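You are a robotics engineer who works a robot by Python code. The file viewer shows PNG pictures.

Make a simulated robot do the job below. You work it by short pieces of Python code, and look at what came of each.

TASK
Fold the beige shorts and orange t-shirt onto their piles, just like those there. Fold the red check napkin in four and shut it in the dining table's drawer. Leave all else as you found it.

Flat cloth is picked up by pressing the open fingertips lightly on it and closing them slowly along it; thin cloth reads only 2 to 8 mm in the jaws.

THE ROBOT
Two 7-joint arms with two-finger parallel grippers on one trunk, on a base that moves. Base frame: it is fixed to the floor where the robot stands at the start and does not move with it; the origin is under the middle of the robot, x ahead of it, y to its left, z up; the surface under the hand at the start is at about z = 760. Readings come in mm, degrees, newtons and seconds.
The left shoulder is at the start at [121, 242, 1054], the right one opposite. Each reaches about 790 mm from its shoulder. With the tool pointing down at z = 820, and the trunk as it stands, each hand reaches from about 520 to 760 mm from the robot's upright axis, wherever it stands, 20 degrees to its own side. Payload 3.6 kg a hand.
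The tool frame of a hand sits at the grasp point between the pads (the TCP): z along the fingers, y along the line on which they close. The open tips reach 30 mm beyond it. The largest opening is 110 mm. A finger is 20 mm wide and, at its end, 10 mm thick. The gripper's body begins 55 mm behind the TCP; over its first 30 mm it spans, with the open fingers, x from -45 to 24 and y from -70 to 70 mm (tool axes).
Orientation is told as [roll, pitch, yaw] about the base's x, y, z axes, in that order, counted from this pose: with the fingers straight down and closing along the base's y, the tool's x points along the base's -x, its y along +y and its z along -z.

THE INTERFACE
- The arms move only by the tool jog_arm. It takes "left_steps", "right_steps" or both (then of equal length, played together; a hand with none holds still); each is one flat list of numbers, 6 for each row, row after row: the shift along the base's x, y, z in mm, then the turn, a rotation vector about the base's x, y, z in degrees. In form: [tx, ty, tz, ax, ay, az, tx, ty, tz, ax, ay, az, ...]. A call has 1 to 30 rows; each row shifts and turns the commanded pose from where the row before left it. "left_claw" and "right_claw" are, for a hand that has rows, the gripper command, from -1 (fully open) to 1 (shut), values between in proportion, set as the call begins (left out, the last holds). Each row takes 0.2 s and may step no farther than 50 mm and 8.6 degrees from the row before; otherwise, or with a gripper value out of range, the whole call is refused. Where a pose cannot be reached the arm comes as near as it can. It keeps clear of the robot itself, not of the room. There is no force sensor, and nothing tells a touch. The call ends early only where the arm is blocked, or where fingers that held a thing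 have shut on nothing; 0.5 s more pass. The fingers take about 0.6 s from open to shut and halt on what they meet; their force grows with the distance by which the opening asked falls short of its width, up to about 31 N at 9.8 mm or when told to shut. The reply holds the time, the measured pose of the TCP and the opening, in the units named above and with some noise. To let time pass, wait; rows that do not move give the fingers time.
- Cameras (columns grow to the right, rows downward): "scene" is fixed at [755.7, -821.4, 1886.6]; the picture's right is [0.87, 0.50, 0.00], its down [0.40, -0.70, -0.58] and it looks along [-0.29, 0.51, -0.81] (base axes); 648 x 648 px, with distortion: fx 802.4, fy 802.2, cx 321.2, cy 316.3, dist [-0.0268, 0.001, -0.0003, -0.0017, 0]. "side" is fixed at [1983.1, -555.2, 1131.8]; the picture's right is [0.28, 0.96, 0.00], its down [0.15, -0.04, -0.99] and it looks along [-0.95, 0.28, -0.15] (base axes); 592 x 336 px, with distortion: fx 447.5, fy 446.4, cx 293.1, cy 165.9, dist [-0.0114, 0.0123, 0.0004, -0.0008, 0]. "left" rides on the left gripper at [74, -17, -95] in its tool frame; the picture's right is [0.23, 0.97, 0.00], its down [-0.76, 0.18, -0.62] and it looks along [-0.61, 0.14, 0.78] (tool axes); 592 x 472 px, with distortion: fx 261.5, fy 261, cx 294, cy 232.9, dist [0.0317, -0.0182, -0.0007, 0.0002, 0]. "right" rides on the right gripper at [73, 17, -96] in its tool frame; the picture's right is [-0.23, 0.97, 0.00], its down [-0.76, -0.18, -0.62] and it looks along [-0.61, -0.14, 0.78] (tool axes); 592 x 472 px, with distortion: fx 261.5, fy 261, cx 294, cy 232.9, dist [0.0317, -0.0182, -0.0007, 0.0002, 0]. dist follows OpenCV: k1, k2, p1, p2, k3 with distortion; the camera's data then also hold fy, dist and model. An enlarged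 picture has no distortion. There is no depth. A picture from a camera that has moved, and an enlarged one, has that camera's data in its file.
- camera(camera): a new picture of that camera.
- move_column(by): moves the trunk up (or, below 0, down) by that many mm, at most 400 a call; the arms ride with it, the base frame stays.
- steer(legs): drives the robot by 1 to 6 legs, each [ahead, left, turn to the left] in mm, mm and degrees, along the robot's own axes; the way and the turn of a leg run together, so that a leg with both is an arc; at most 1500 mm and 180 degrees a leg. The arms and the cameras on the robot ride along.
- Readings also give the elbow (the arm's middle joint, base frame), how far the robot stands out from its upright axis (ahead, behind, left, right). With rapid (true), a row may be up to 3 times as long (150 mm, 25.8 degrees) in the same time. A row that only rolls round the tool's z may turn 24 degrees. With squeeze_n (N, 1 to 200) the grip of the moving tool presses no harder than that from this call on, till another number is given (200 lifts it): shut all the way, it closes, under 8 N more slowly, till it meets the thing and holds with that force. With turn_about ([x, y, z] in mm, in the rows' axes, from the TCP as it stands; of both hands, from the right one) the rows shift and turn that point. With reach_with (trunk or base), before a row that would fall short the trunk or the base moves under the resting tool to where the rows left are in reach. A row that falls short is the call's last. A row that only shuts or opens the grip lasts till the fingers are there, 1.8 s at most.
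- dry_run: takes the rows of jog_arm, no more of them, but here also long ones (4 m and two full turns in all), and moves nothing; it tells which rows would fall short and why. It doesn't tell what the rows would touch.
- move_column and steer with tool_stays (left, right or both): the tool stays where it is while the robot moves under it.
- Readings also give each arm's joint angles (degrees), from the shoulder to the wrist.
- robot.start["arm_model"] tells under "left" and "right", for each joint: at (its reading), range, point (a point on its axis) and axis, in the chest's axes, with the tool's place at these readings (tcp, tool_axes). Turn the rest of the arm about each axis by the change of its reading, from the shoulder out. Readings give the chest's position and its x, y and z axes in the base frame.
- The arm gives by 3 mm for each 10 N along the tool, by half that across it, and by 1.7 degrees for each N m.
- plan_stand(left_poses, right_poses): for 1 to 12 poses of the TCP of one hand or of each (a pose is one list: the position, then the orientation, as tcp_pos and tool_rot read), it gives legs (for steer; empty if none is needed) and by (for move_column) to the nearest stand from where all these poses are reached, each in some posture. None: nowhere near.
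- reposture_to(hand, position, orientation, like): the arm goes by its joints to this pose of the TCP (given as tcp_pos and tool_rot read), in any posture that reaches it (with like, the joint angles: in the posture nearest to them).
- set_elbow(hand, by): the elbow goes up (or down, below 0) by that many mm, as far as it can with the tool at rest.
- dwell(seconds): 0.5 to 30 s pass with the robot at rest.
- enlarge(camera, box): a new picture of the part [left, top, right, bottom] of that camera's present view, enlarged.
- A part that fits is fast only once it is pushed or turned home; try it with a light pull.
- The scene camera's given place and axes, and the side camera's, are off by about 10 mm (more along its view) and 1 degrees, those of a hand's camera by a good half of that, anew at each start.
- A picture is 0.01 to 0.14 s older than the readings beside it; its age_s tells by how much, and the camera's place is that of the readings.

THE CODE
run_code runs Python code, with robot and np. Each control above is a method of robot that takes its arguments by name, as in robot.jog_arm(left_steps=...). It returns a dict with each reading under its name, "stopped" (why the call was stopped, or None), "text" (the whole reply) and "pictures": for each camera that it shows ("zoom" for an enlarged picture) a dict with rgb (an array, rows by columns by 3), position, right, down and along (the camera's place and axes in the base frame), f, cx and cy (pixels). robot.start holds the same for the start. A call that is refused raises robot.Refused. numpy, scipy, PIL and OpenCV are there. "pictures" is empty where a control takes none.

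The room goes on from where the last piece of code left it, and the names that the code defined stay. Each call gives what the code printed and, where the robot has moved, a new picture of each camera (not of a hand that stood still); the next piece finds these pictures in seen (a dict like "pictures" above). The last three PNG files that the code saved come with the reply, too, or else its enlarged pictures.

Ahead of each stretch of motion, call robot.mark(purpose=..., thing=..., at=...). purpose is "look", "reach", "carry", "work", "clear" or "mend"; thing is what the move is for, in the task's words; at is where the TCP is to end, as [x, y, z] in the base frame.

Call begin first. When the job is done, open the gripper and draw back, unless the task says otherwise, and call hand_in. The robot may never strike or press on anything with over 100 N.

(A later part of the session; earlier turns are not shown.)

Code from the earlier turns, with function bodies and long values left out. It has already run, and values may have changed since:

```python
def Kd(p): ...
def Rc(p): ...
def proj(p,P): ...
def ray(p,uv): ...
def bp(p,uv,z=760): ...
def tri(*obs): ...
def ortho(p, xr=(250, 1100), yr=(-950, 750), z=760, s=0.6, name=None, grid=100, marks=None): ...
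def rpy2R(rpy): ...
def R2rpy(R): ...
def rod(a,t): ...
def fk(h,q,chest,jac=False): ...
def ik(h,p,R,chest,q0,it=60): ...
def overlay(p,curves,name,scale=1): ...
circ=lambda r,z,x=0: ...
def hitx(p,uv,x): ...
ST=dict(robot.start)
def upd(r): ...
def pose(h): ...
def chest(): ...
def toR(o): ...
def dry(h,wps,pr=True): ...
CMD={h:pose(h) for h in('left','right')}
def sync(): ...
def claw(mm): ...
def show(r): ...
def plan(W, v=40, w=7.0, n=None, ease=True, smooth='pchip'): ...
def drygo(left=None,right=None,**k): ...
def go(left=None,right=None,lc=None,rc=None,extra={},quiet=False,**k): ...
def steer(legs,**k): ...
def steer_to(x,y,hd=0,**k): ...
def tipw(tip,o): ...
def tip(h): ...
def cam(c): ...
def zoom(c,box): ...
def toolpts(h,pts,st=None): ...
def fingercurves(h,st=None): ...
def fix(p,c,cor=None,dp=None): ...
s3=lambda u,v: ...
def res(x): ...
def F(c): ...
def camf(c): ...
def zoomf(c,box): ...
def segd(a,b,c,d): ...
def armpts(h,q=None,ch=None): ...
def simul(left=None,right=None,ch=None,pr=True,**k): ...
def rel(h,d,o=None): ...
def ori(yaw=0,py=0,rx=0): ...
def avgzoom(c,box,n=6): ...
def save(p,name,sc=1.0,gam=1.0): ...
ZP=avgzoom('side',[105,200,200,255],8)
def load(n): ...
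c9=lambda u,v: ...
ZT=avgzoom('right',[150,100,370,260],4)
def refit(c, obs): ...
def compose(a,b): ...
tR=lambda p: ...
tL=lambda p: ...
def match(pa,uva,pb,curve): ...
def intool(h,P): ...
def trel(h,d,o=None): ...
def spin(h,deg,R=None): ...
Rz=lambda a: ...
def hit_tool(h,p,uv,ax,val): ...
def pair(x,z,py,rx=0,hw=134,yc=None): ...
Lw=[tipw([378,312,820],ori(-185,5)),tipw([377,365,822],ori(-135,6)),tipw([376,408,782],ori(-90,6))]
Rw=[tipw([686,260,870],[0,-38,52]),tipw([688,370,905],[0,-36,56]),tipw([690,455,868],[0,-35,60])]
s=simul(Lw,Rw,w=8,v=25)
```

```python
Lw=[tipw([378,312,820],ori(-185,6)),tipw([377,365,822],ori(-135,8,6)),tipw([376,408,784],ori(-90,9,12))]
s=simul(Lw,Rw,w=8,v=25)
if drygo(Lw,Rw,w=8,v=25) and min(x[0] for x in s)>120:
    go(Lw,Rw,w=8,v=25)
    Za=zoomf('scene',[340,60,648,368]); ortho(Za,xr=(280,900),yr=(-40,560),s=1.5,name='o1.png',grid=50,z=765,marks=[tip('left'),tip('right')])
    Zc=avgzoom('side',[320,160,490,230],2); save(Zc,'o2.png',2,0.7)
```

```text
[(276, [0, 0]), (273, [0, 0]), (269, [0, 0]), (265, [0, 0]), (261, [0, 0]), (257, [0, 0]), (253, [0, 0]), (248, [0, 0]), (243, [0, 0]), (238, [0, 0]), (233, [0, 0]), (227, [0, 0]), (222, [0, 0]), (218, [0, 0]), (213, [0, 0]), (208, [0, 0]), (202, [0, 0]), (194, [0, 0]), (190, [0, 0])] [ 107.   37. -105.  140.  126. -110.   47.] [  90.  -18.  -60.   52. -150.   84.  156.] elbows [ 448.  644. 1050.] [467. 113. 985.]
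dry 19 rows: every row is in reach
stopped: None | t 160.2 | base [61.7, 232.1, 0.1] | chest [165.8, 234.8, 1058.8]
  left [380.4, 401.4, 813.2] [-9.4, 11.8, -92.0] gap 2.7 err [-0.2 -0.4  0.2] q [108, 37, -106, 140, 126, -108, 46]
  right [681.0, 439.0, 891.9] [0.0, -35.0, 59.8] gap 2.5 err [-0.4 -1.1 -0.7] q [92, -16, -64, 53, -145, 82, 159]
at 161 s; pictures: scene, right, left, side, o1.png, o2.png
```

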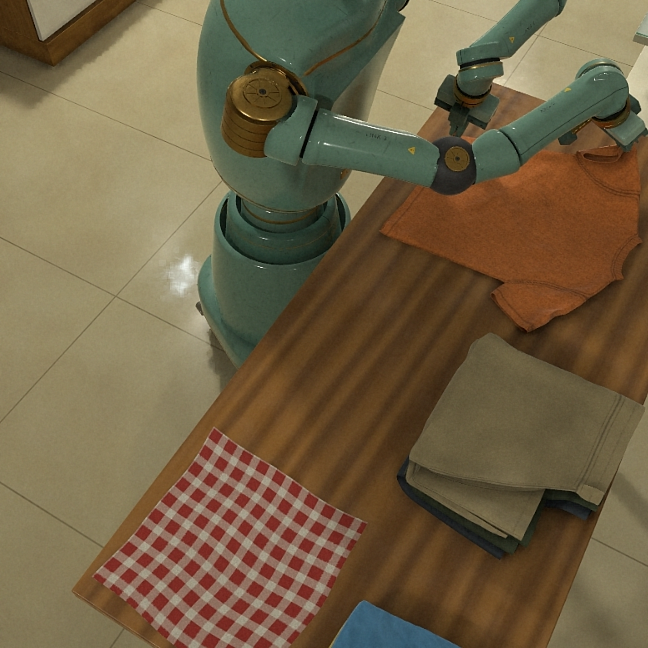

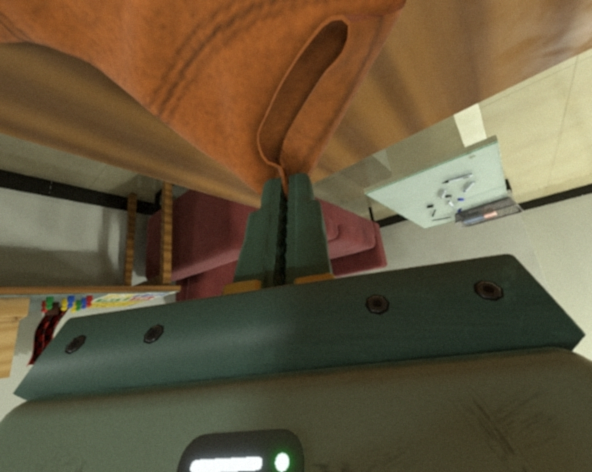

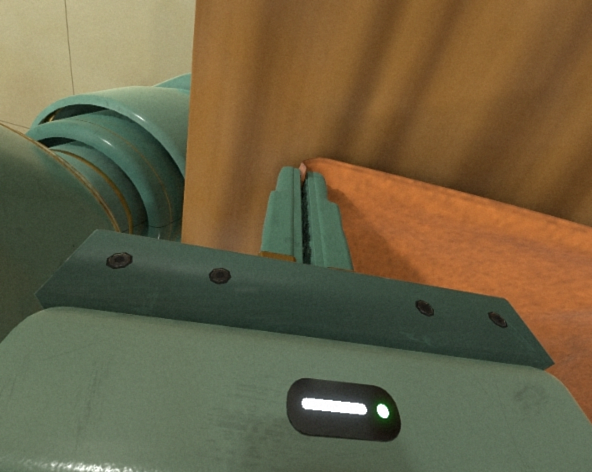

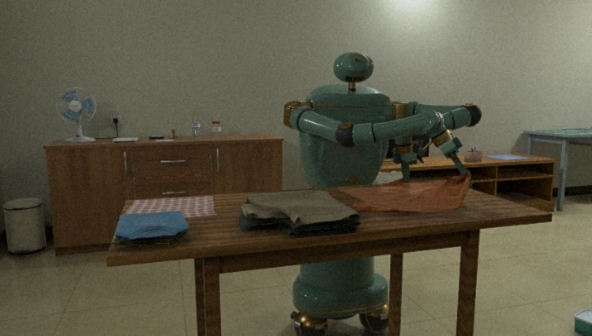

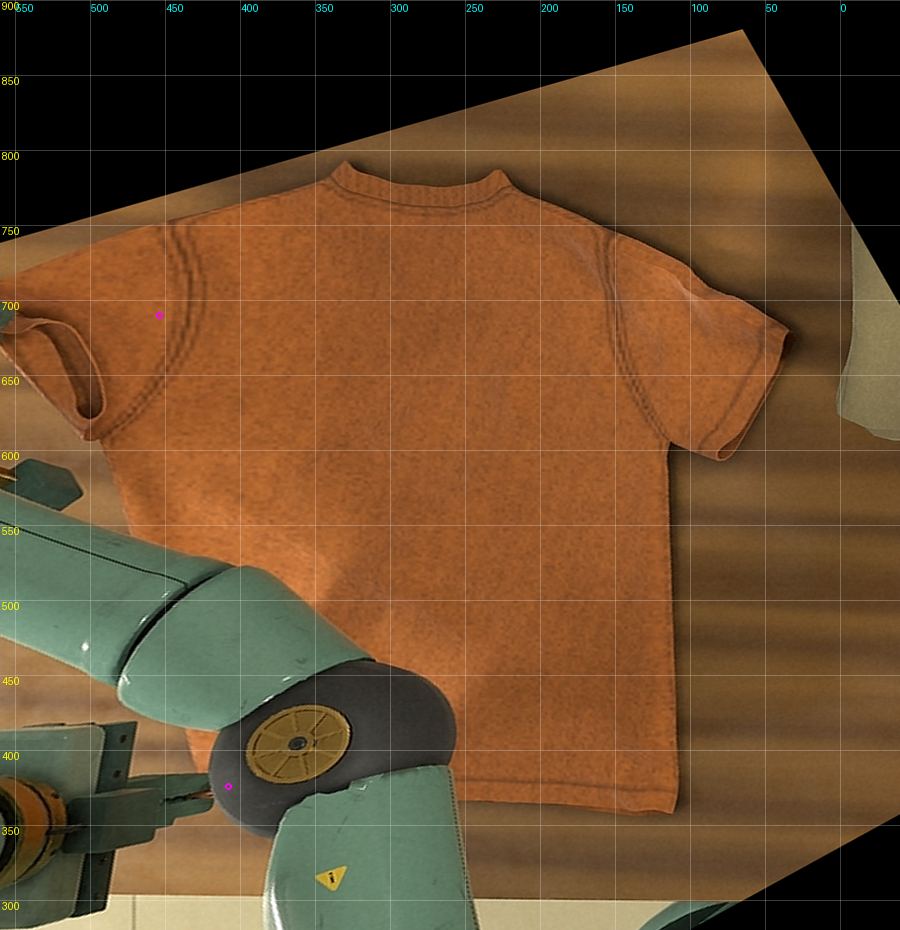

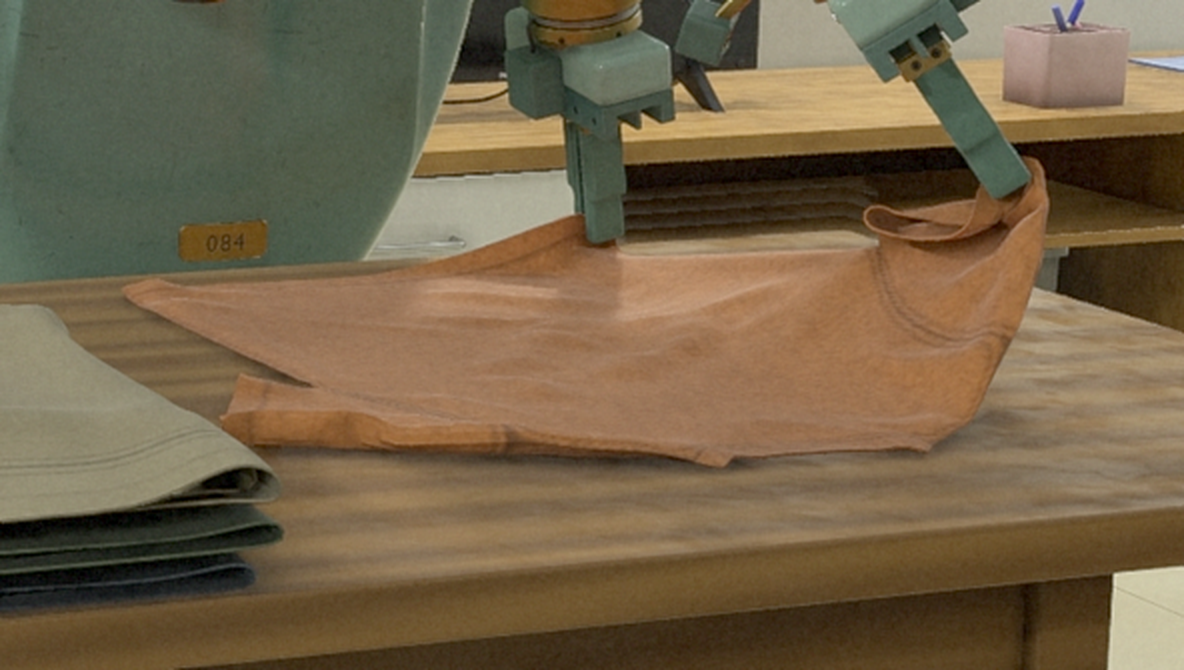

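```python
robot.mark(purpose='mend',thing='orange t-shirt',at=[390,422,835])
Lw=[tipw([368,408,790],ori(-90,10,12)),tipw([374,414,828],ori(-60,10,10)),tipw([385,422,812],ori(0,9,0))]
s=simul(Lw,None,w=8)
if drygo(Lw,w=8):
    go(Lw[:1],lc=36,n=2,quiet=True); go(Lw[1:],w=8.2)
    Ze=zoomf('left',[130,20,460,280]); save(Ze,'o1.png',1.6,0.8)
    ortho(Ze,xr=(330,470),yr=(350,490),s=5,z=768,grid=10,name='o2.png',marks=[tip('left')])
```

```text
[(195, [0]), (192, [2]), (191, [3]), (191, [3]), (192, [3]), (193, [3]), (195, [3]), (196, [3]), (198, [4]), (199, [5]), (201, [6]), (204, [7]), (205, [8])] [ 127.   48. -118.  142.  125.  -86.  112.] [  92.  -16.  -64.   53. -145.   82.  159.] elbows [ 400.  693. 1119.] [470. 107. 992.]
dry 13 rows: every row is in reach
stopped: None | t 164.7 | base [61.7, 232.1, 0.1] | chest [166.2, 234.9, 1058.3]
  left [390.3, 421.1, 841.6] [-0.1, 9.4, 0.0] gap 35.6 err [ 0.6 -0.9 -0. ] q [125, 50, -115, 144, 124, -88, 114]
  right [681.1, 439.1, 891.9] [0.0, -35.0, 59.8] gap 2.5 err [-0.3 -1.  -0.7] q [92, -16, -64, 53, -145, 82, 159]
at 165 s; pictures: scene, left, side, o1.png, o2.png
```

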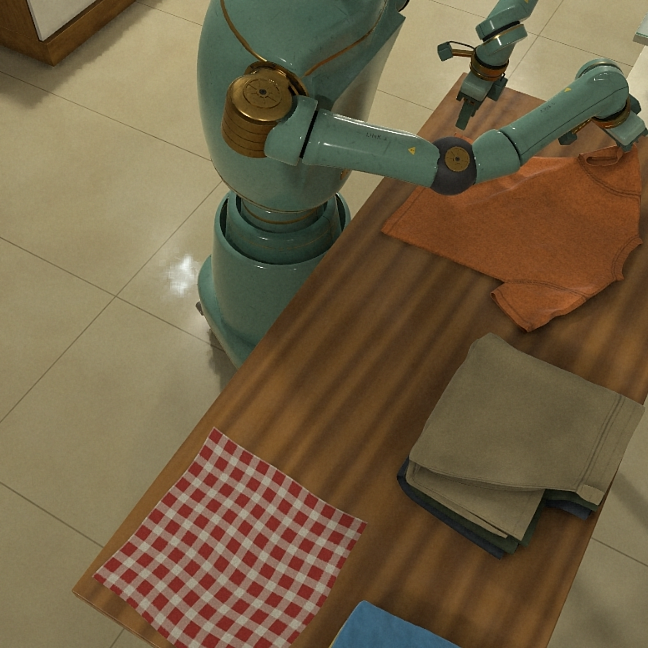

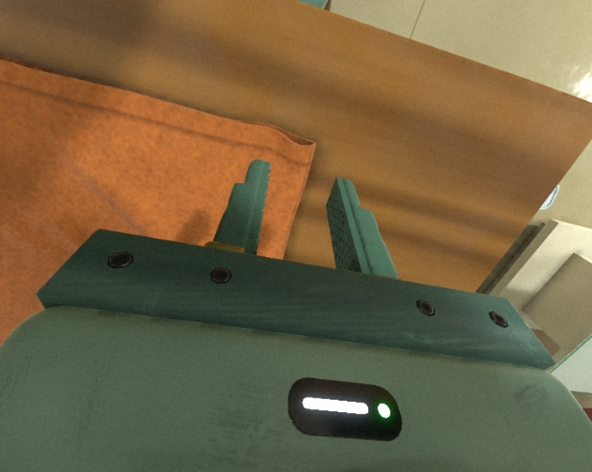

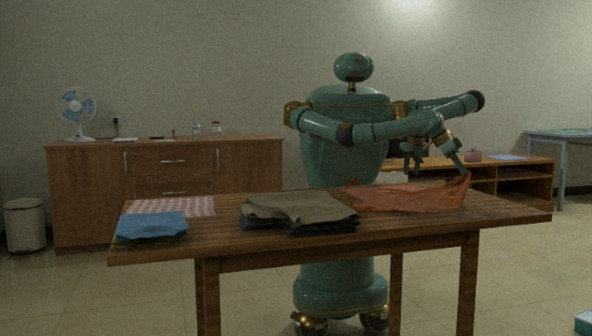

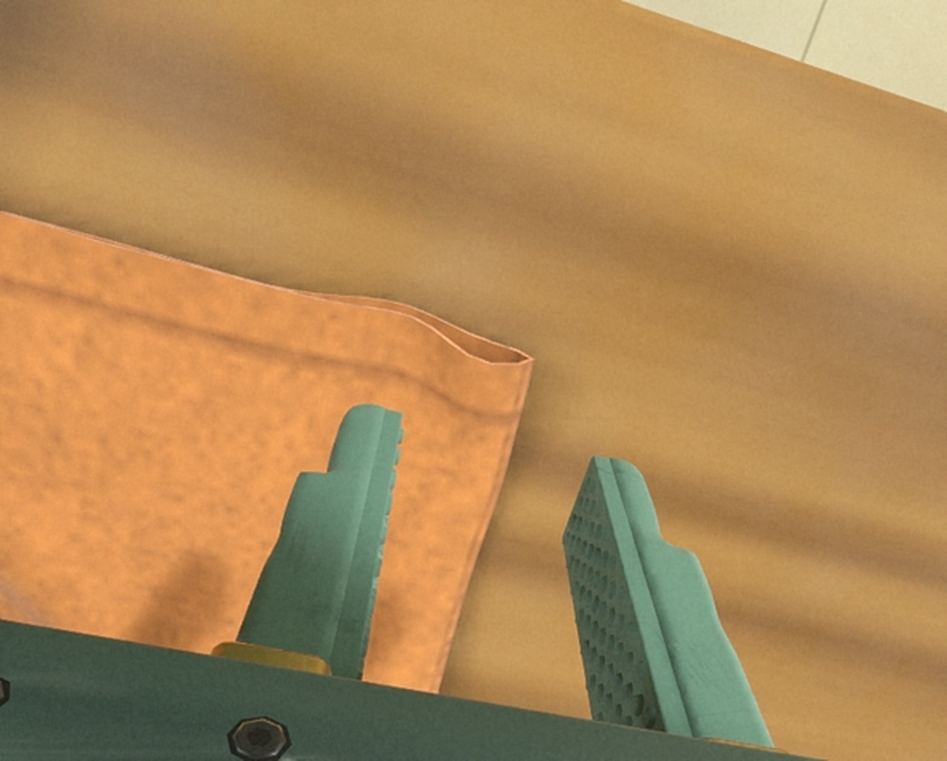

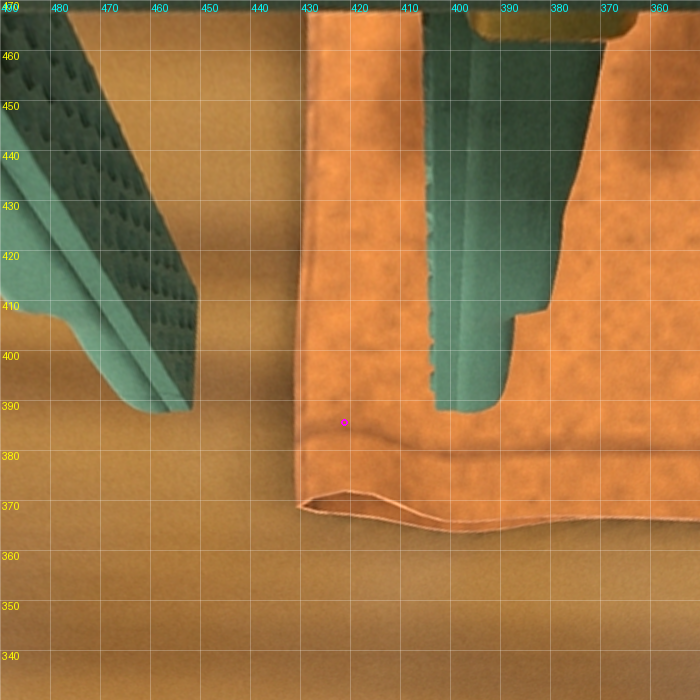

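```python
o9=ori(0,9,0)
go([tipw([385,423,785],o9),tipw([385,423,762],o9)],lc=28,v=20,quiet=True); print(tip('left'))
robot.mark(purpose='work',thing='orange t-shirt',at=CMD['left'][0].tolist())
go([rel('left',[0,-8,0.5])],lc=0,n=3,ease=False,extra=dict(squeeze_n=7))
Ze=zoomf('left',[200,90,400,250]); save(Ze,'o1.png',1.5,0.8)
```

```text
[385.05526521 421.74764015 764.07763091]
stopped: None | t 166.9 | base [61.7, 232.1, 0.1] | chest [165.8, 234.4, 1059.2]
  left [390.0, 413.8, 793.9] [-0.2, 9.1, 0.0] gap 12.3 err [ 0.3 -1.2  1.8] q [114, 47, -117, 141, 111, -86, 117]
  right [680.9, 439.0, 892.0] [0.0, -35.0, 59.8] gap 2.5 err [-0.5 -1.1 -0.6] q [92, -16, -64, 53, -145, 82, 159]
at 167 s; pictures: scene, left, side, o1.png
```

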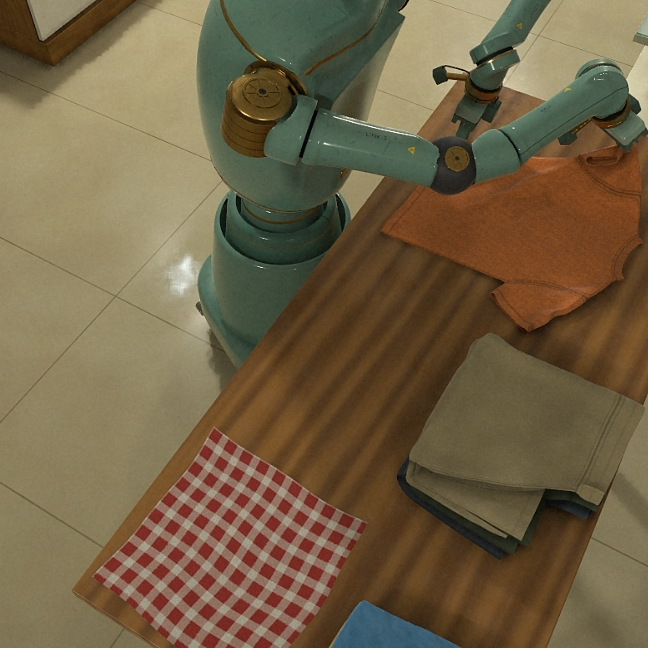

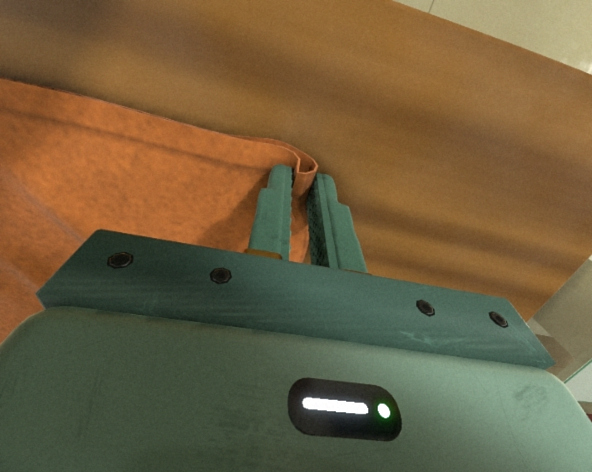

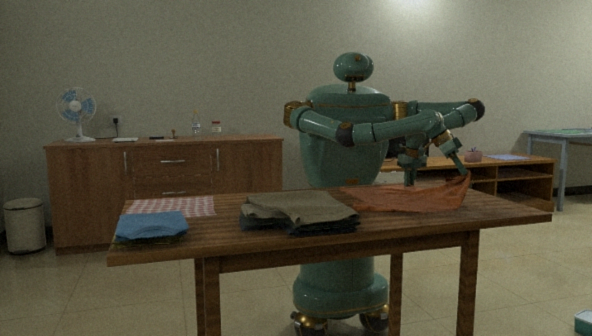

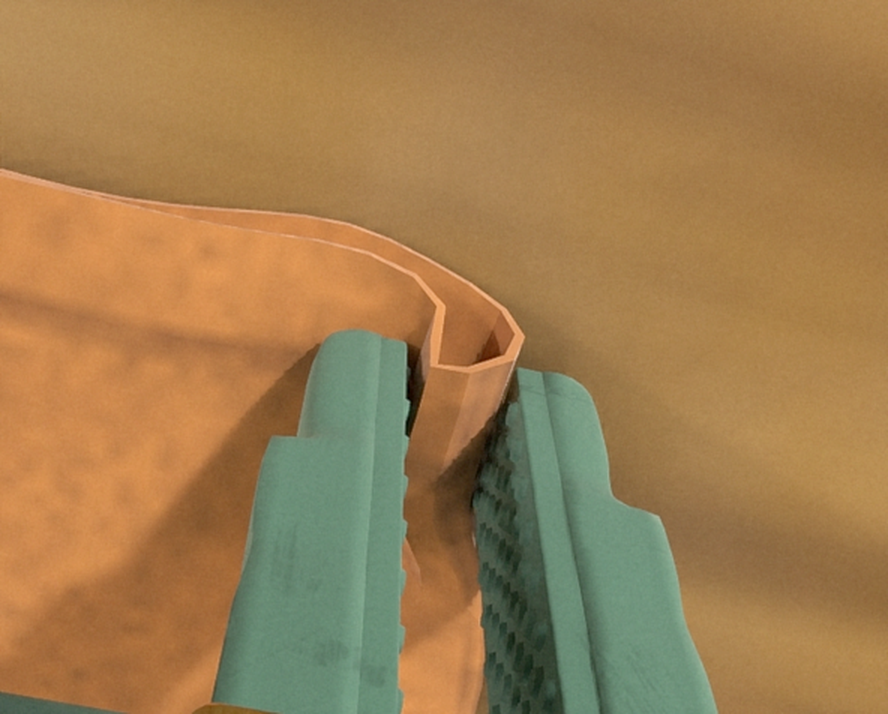

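```python
go([rel('left',[0,-2,0])],lc=0,n=2,extra=dict(squeeze_n=200),quiet=True); print(ST['left_finger_gap'])
Lw=[tipw([385,395,812],ori(0,9,0)),tipw([385,345,842],ori(0,8,8)),tipw([385,316,830],ori(0,7,20)),tipw([385,312,784],ori(0,6,32))]
Rw=[tipw([688,430,900],[0,-35,58]),tipw([684,345,926],[0,-37,55]),tipw([681,262,885],[0,-39,52]),tipw([679,228,786],[0,-40,50])]
s=simul(Lw,Rw,w=8,v=25)
robot.mark(purpose='work',thing='orange t-shirt',at=Rw[-1][0].tolist())
if ST['left_finger_gap']>1.5 and drygo(Lw,Rw,w=8,v=25) and min(x[0] for x in s)>120:
    go(Lw,Rw,w=8,v=25)
    Za=zoomf('scene',[340,60,648,368]); ortho(Za,xr=(280,900),yr=(-40,560),s=1.5,name='o1.png',grid=50,z=770,marks=[tip('left'),tip('right')])
    Zc=avgzoom('side',[320,160,490,230],2); save(Zc,'o2.png',2,0.7)
```

```text
2.7
[(216, [0, 0]), (213, [1, 0]), (213, [0, 0]), (212, [0, 0]), (211, [0, 0]), (211, [0, 0]), (210, [0, 0]), (209, [0, 0]), (208, [0, 0]), (207, [0, 0]), (205, [0, 0]), (203, [0, 0]), (201, [0, 0]), (198, [0, 0]), (196, [0, 0])] [ 126.   -7. -121.  116.  143.  -97.  136.] [  70.   25.  -60.   99. -152.   79.  169.] elbows [ 478.  416. 1143.] [ 430. -115.  891.]
dry 15 rows: every row is in reach
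stopped: None | t 171.2 | base [61.7, 232.1, 0.1] | chest [166.0, 234.5, 1058.5]
  left [387.7, 294.8, 809.4] [31.9, 6.4, -0.1] gap 2.7 err [ 0.  -1.3  0.1] q [126, -7, -120, 116, 143, -96, 135]
  right [666.5, 212.0, 808.8] [-0.1, -39.8, 50.1] gap 2.5 err [-0.1 -1.2 -0.2] q [70, 25, -59, 99, -152, 80, 169]
at 171 s; pictures: scene, right, left, side, o1.png, o2.png
```

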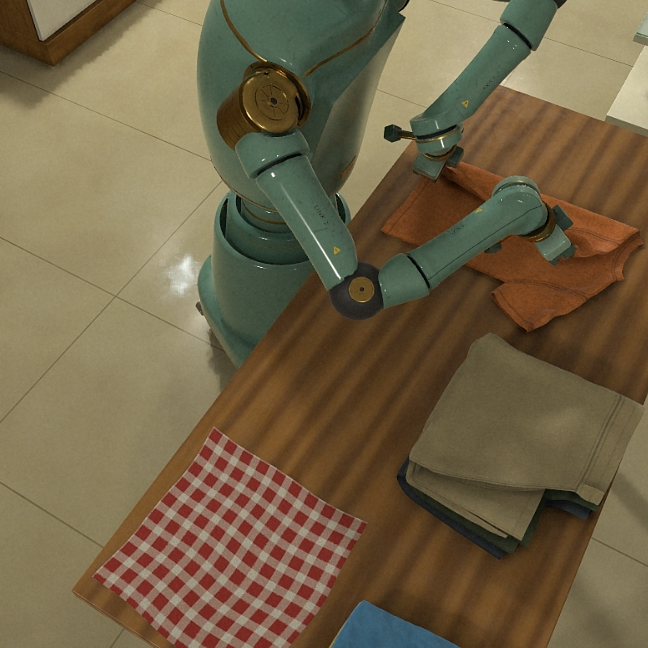

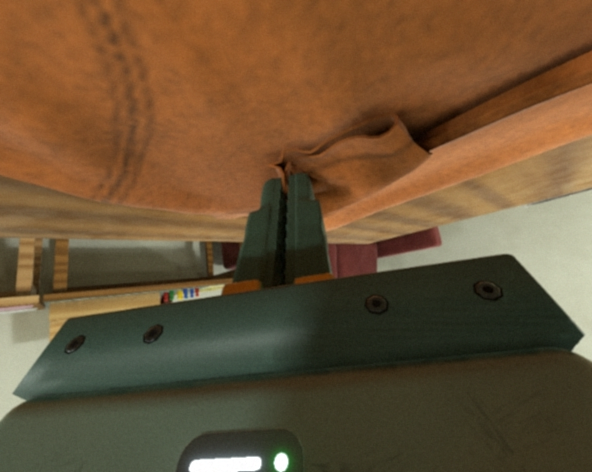

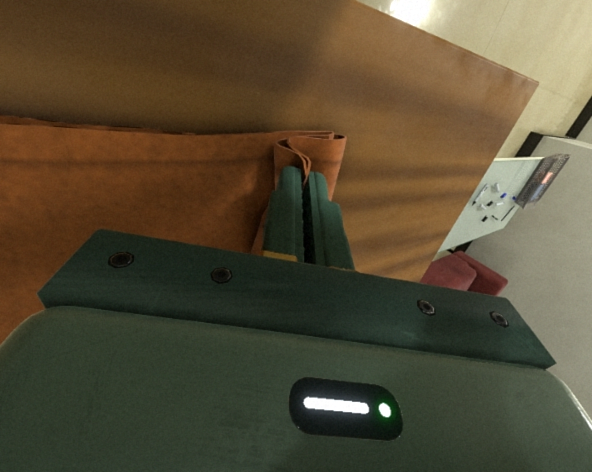

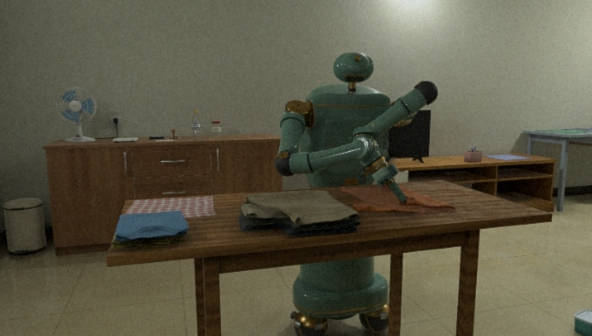

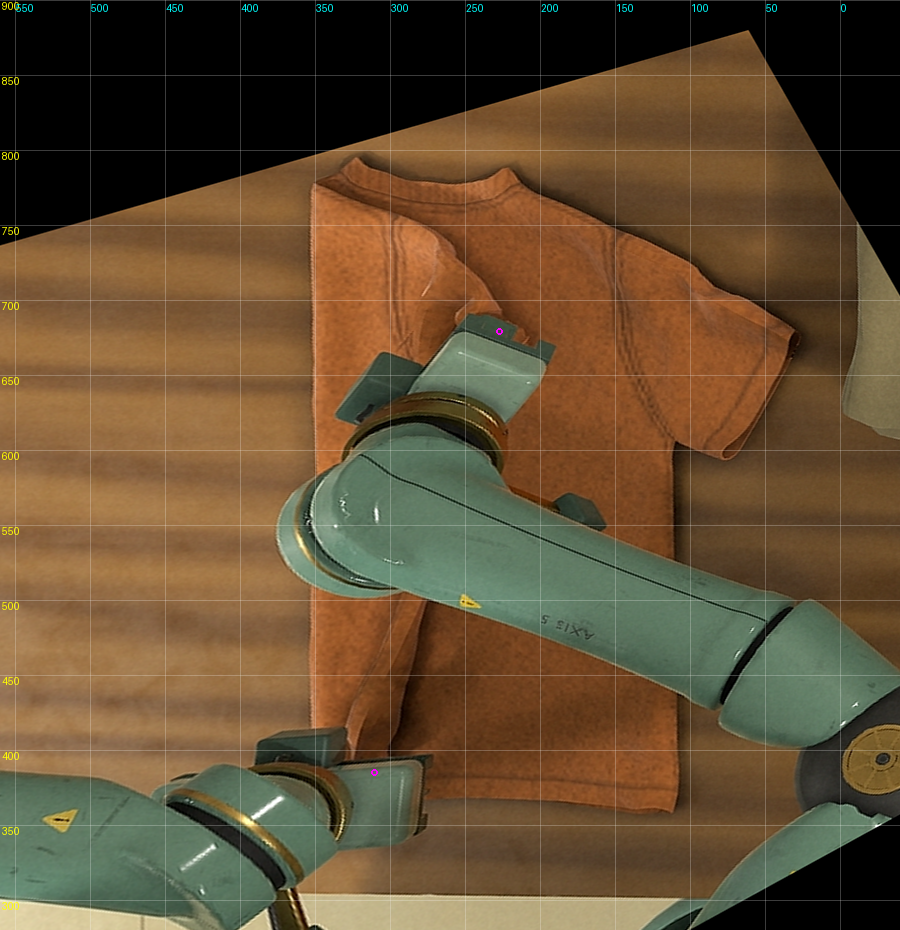

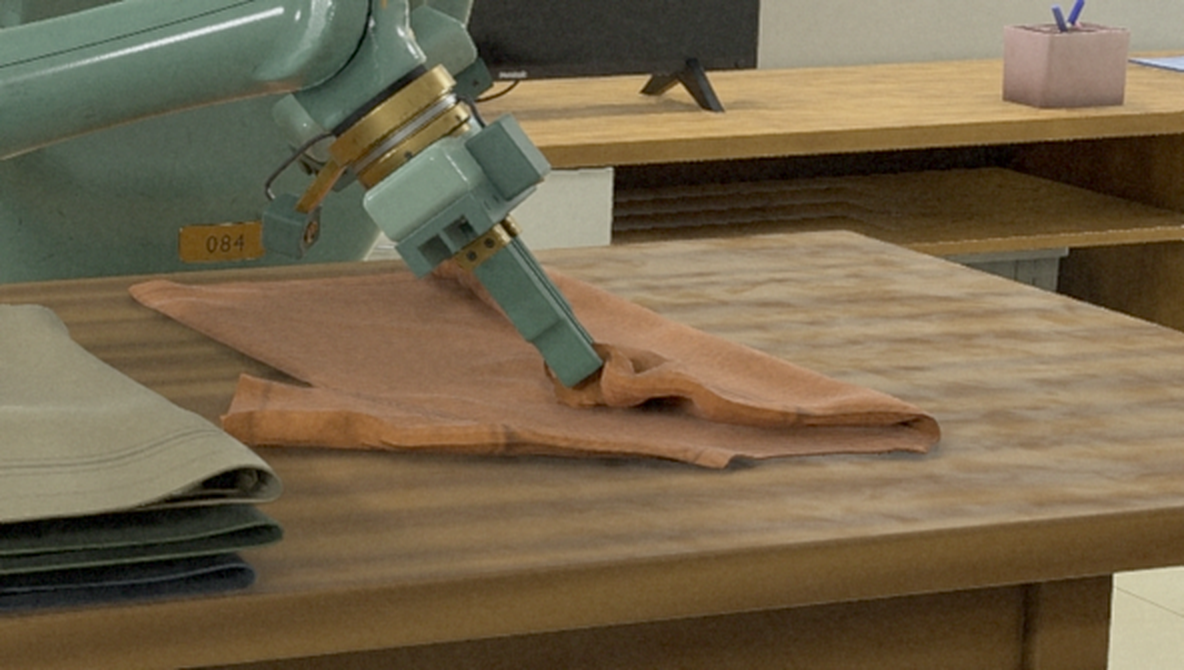

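```python
Ze=zoomf('left',[200,90,400,250]); save(Ze,'o1.png',1.5,0.8)
ortho(camf('left'),xr=(340,440),yr=(200,400),s=5,z=768,grid=10,name='o2.png',marks=[tip('left')])
Zs=zoomf('scene',[560,200,648,300]); ortho(Zs,xr=(700,820),yr=(190,390),s=5,z=768,grid=10,name='o3.png')
print(tri((ZT,(775/1.8,185/1.8)),(ZP,(1030/2.2,142/2.2))),tri((ZT,(880/1.8,603/1.8)),(ZP,(1135/2.2,378/2.2))),tri((ZT,(415/1.8,692/1.8)),(ZP,(155/2.2,470/2.2))),tri((ZT,(115/1.8,348/1.8)),(ZP,(210/2.2,210/2.2))))
```

```text
(array([ 654.56101038, -509.16660648,  791.45997219]), [2.944405789561634, 2.9444057895616047]) (array([ 845.3976222 , -499.30211765,  791.20768535]), [2.468916993737143, 2.468916993737107]) (array([ 846.78116041, -676.86276719,  793.49939125]), [0.7747693856015501, 0.7747693856018885]) (array([ 657.73626215, -680.57507964,  793.42962627]), [1.9977460153018909, 1.9977460153020346])
at 171 s; pictures: o1.png, o2.png, o3.png
```

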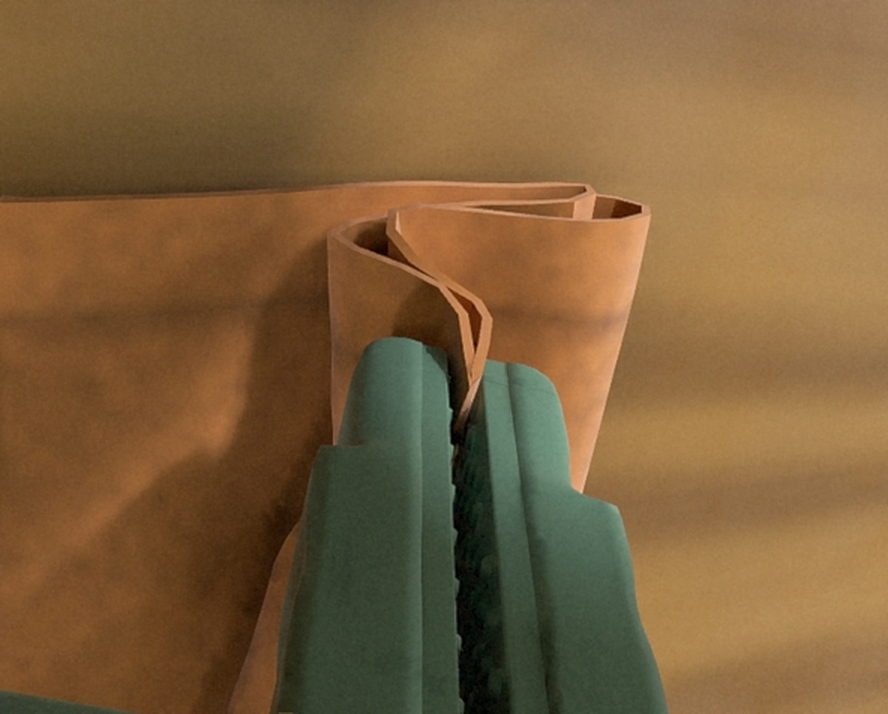

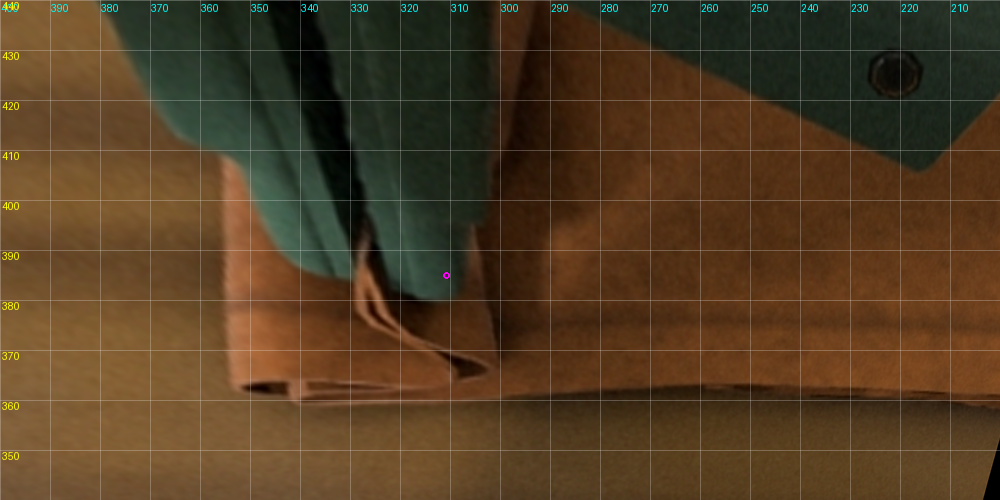

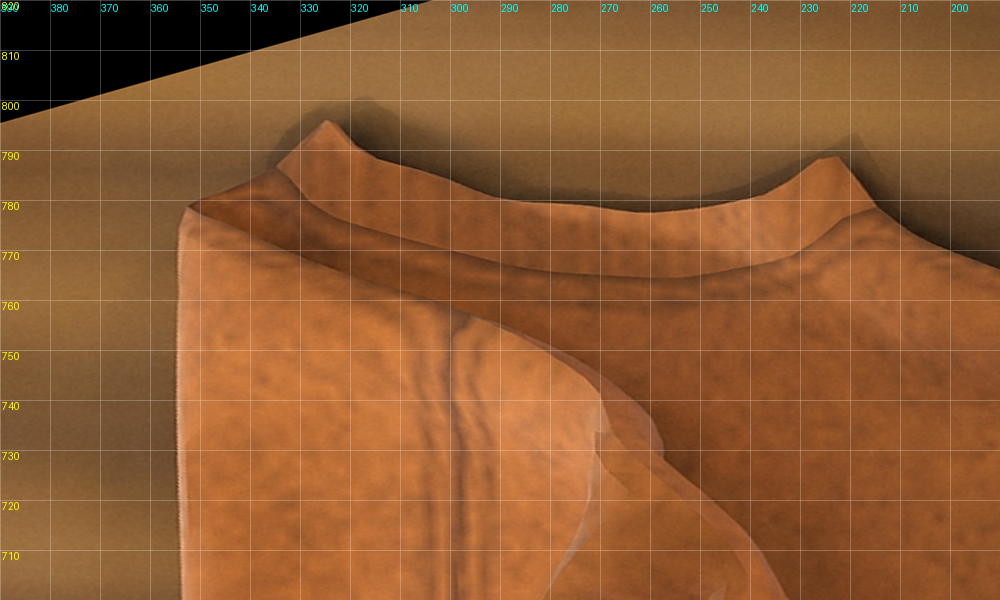

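```python
robot.mark(purpose='work',thing='orange t-shirt',at=[667,195,806])
go([tipw([385,291,783],ori(0,6,34))],[tipw([678,209,782],[0,-40,53])],v=12,quiet=True)
robot.mark(purpose='reach',thing='orange t-shirt',at=[668,48,840])
go([rel('left',[0,-4,5])],[rel('right',[-1,-2,3])],lc=26,rc=24,n=2,quiet=True)
Lw=[tipw([385,268,815],ori(0,6,28)),tipw([383,190,835],ori(0,4,12)),tipw([380,120,808],ori(0,2,0))]
Rw=[tipw([670,190,815],[0,-36,58]),tipw([668,115,845],[0,-18,105]),tipw([668,50,810],[0,0,160])]
s=simul(Lw,Rw,w=8)
if drygo(Lw,Rw,w=8) and min(x[0] for x in s)>120:
    go(Lw,Rw,w=8,lc=28,rc=32)
    ortho(camf('left'),xr=(330,450),yr=(60,380),s=3.5,z=768,grid=20,name='o1.png',marks=[tip('left')])
    ortho(camf('right'),xr=(580,740),yr=(-20,140),s=5,z=768,grid=10,name='o2.png',marks=[tip('right')])
    Zc=avgzoom('side',[320,160,490,230],2); save(Zc,'o3.png',2,0.7)
```

```text
[(202, [0, 0]), (217, [0, 0]), (229, [0, 0]), (240, [0, 0]), (241, [0, 0]), (237, [0, 0]), (232, [0, 0]), (227, [0, 0]), (223, [0, 0]), (219, [0, 0]), (216, [0, 0]), (213, [0, 0]), (211, [0, 0]), (209, [0, 0]), (208, [0, 0]), (208, [0, 0])] [ 122.  -13. -105.  105.  126.  -80.  136.] [ 105.   33.  -92.   84. -124.  105.   37.] elbows [ 472.  378. 1127.] [ 463. -153. 1046.]
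dry 16 rows: every row is in reach
stopped: None | t 176.8 | base [61.7, 232.1, 0.1] | chest [166.2, 234.4, 1058.2]
  left [380.6, 118.8, 837.9] [0.2, 2.4, -0.1] gap 28.6 err [-0.4 -1.2 -0.1] q [122, -13, -104, 105, 126, -81, 136]
  right [668.1, 49.9, 839.4] [0.2, 0.0, 160.3] gap 31.5 err [ 0.1 -0.1 -0.6] q [105, 33, -92, 84, -124, 105, 37]
at 177 s; pictures: scene, right, left, side, o1.png, o2.png, o3.png
```

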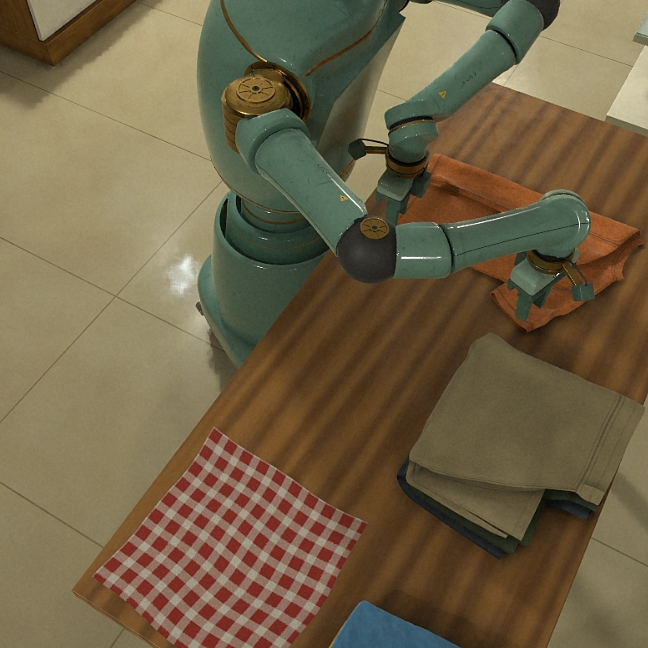

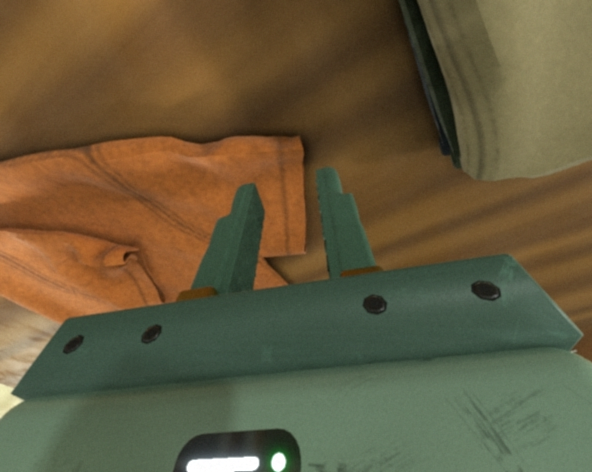

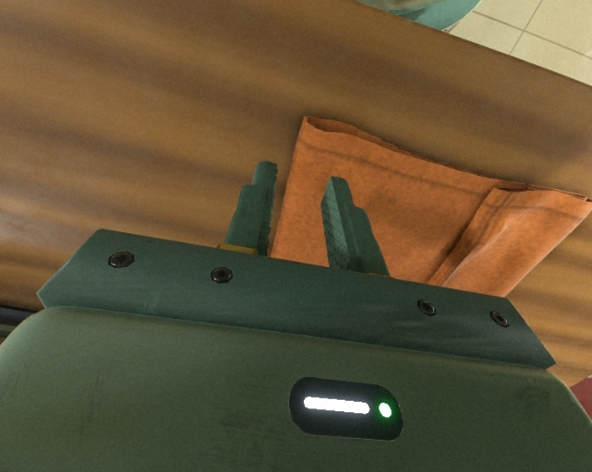

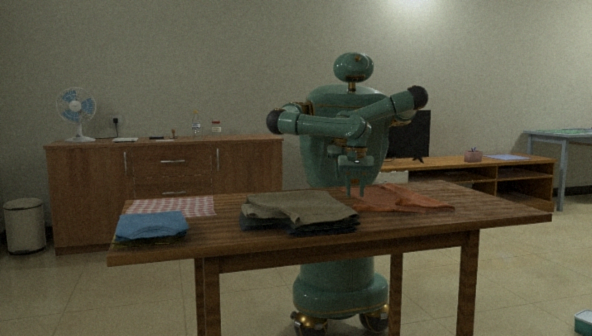

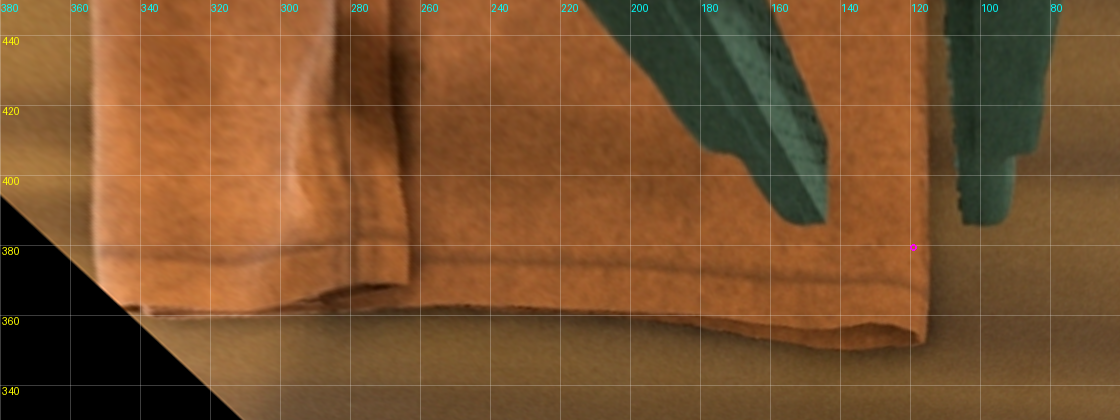

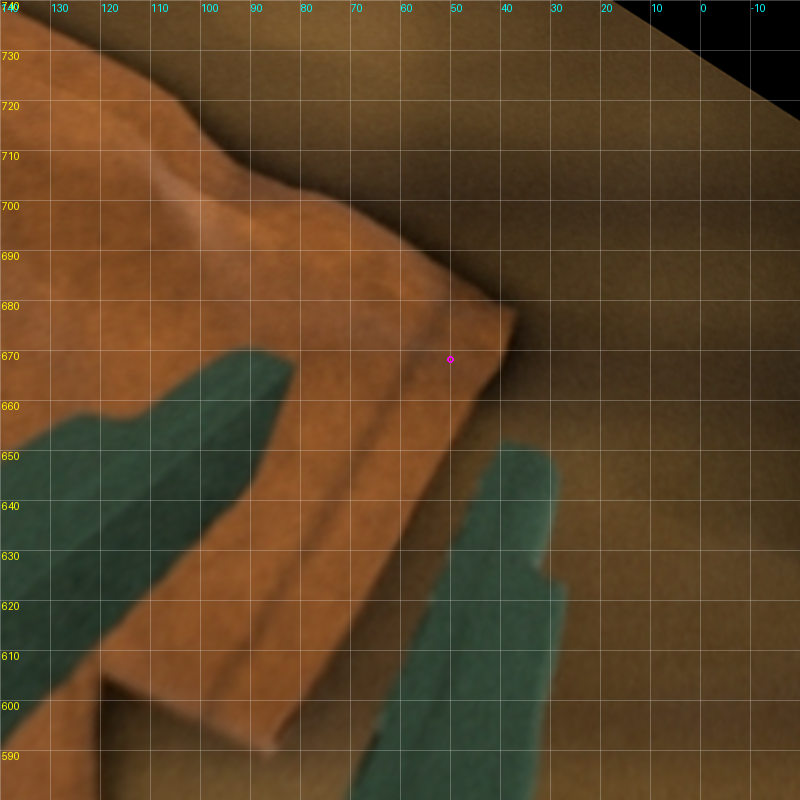

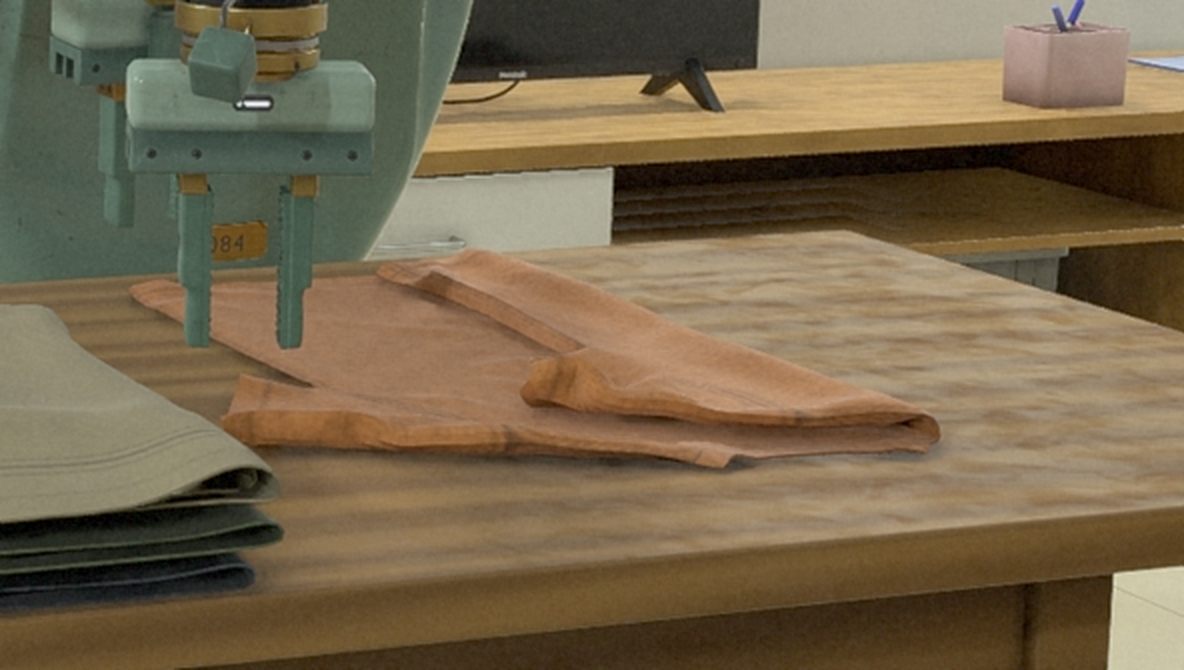

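```python
print(tip('left'), tip('right'))
ortho(zoomf('scene',[340,60,648,368]),xr=(280,900),yr=(-40,560),s=1.5,name='o1.png',grid=50,z=768)
pl=camf('left'); pr=camf('right')
save(pl,'l.png',1.5); save(pr,'r.png',1.5)
```

```text
[379.34392273 118.90691197 807.92649771] [668.06469954  49.80140964 809.40018277]
at 177 s; pictures: o1.png, l.png, r.png
```

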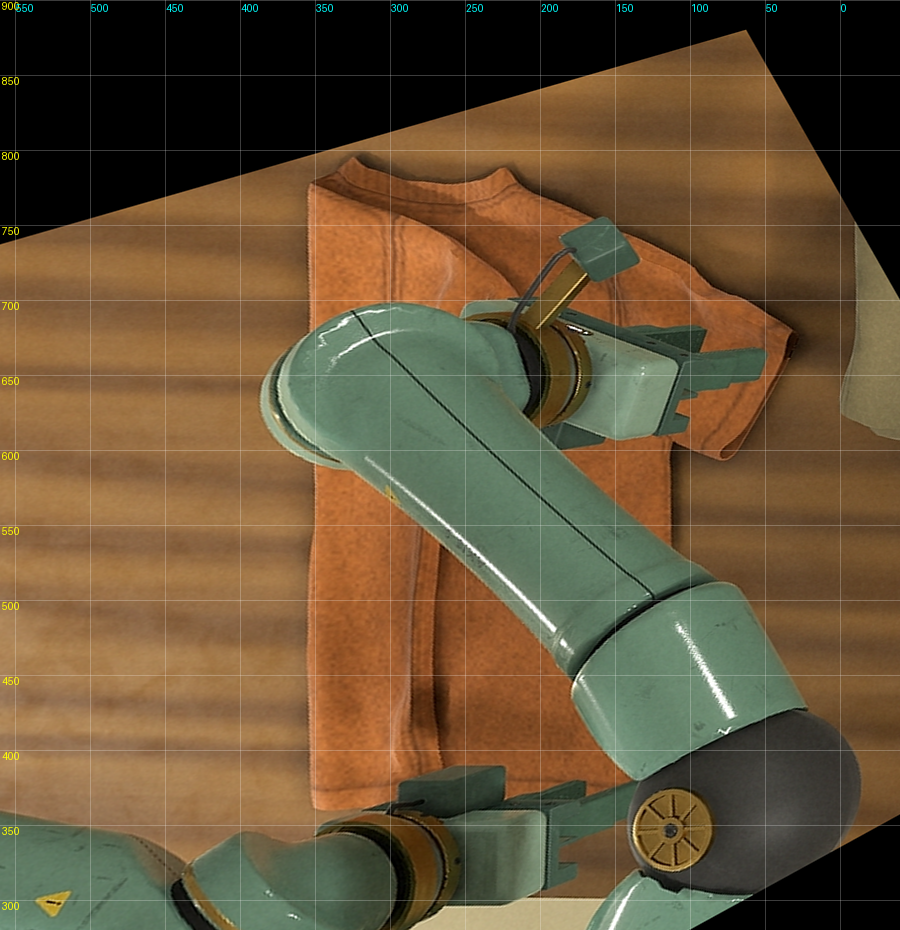

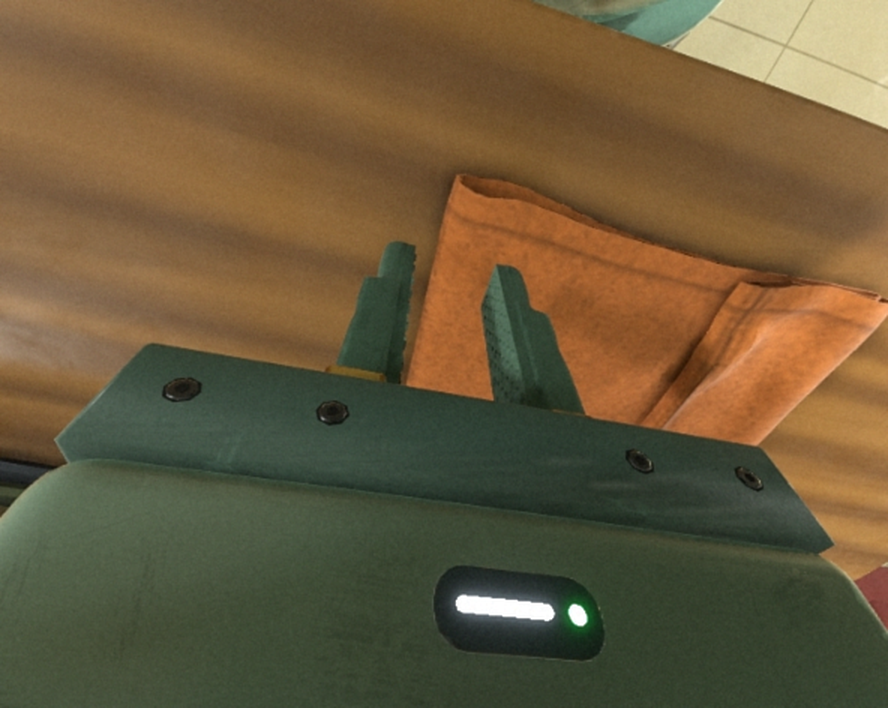

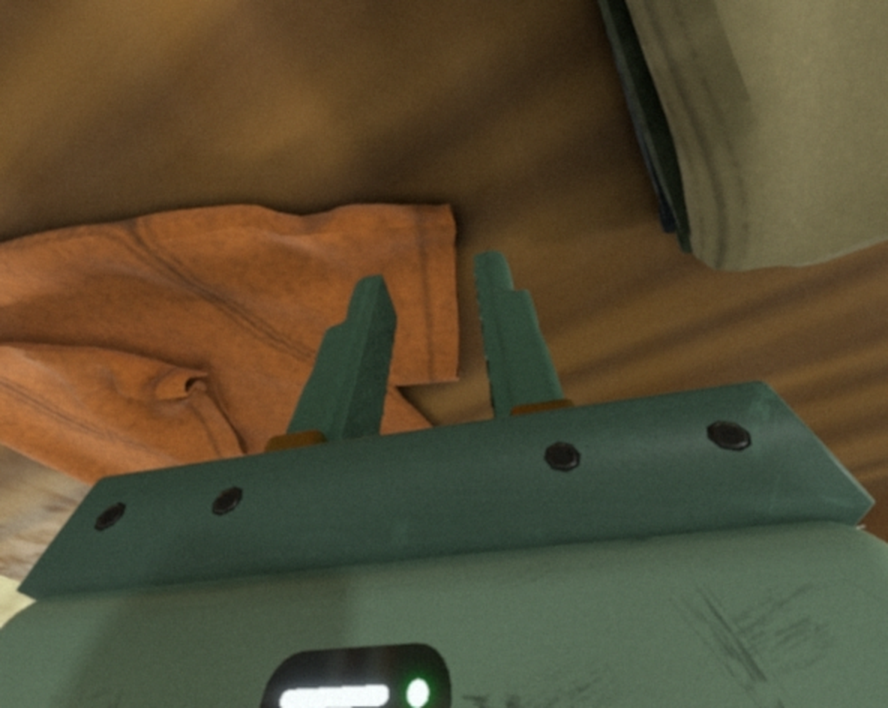

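```python
robot.mark(purpose='reach',thing='orange t-shirt right side and sleeve',at=[375,123,792])
L=[tipw([376,122,775],ori(0,2,0)),tipw([376,122,762],ori(0,2,0))]
R=[tipw([667,51,775],ori(153,0,0)),tipw([667,51,762],ori(153,0,0))]
simul(L,R)
go(L,R,lc=28,rc=28,v=25)
print(tip('left'),tip('right'))
pl=camf('left'); pr=camf('right')
save(pl,'l.png',1.5); save(pr,'r.png',1.5)
```

```text
[(210, [0, 0]), (214, [0, 0])] [ 117.  -15. -110.  105.  118.  -77.  137.] [  99.   33.  -92.   82. -127.  101.   46.] elbows [ 476.  371. 1096.] [ 462. -150. 1016.]
stopped: None | t 177.8 | base [61.7, 232.1, 0.1] | chest [165.2, 234.6, 1058.6]
  left [375.9, 120.1, 792.7] [0.1, 2.4, -0.1] gap 28.6 err [-1.1 -1.9  0.7] q [117, -15, -110, 104, 119, -77, 137]
  right [667.1, 50.5, 795.8] [-0.2, 0.0, 152.9] gap 28.3 err [ 0.1 -0.5  3.8] q [100, 33, -92, 82, -126, 101, 46]
[374.6438256  120.15455237 762.72636075] [667.14770445  50.59322268 765.80018277]
at 178 s; pictures: scene, right, left, side, l.png, r.png
```

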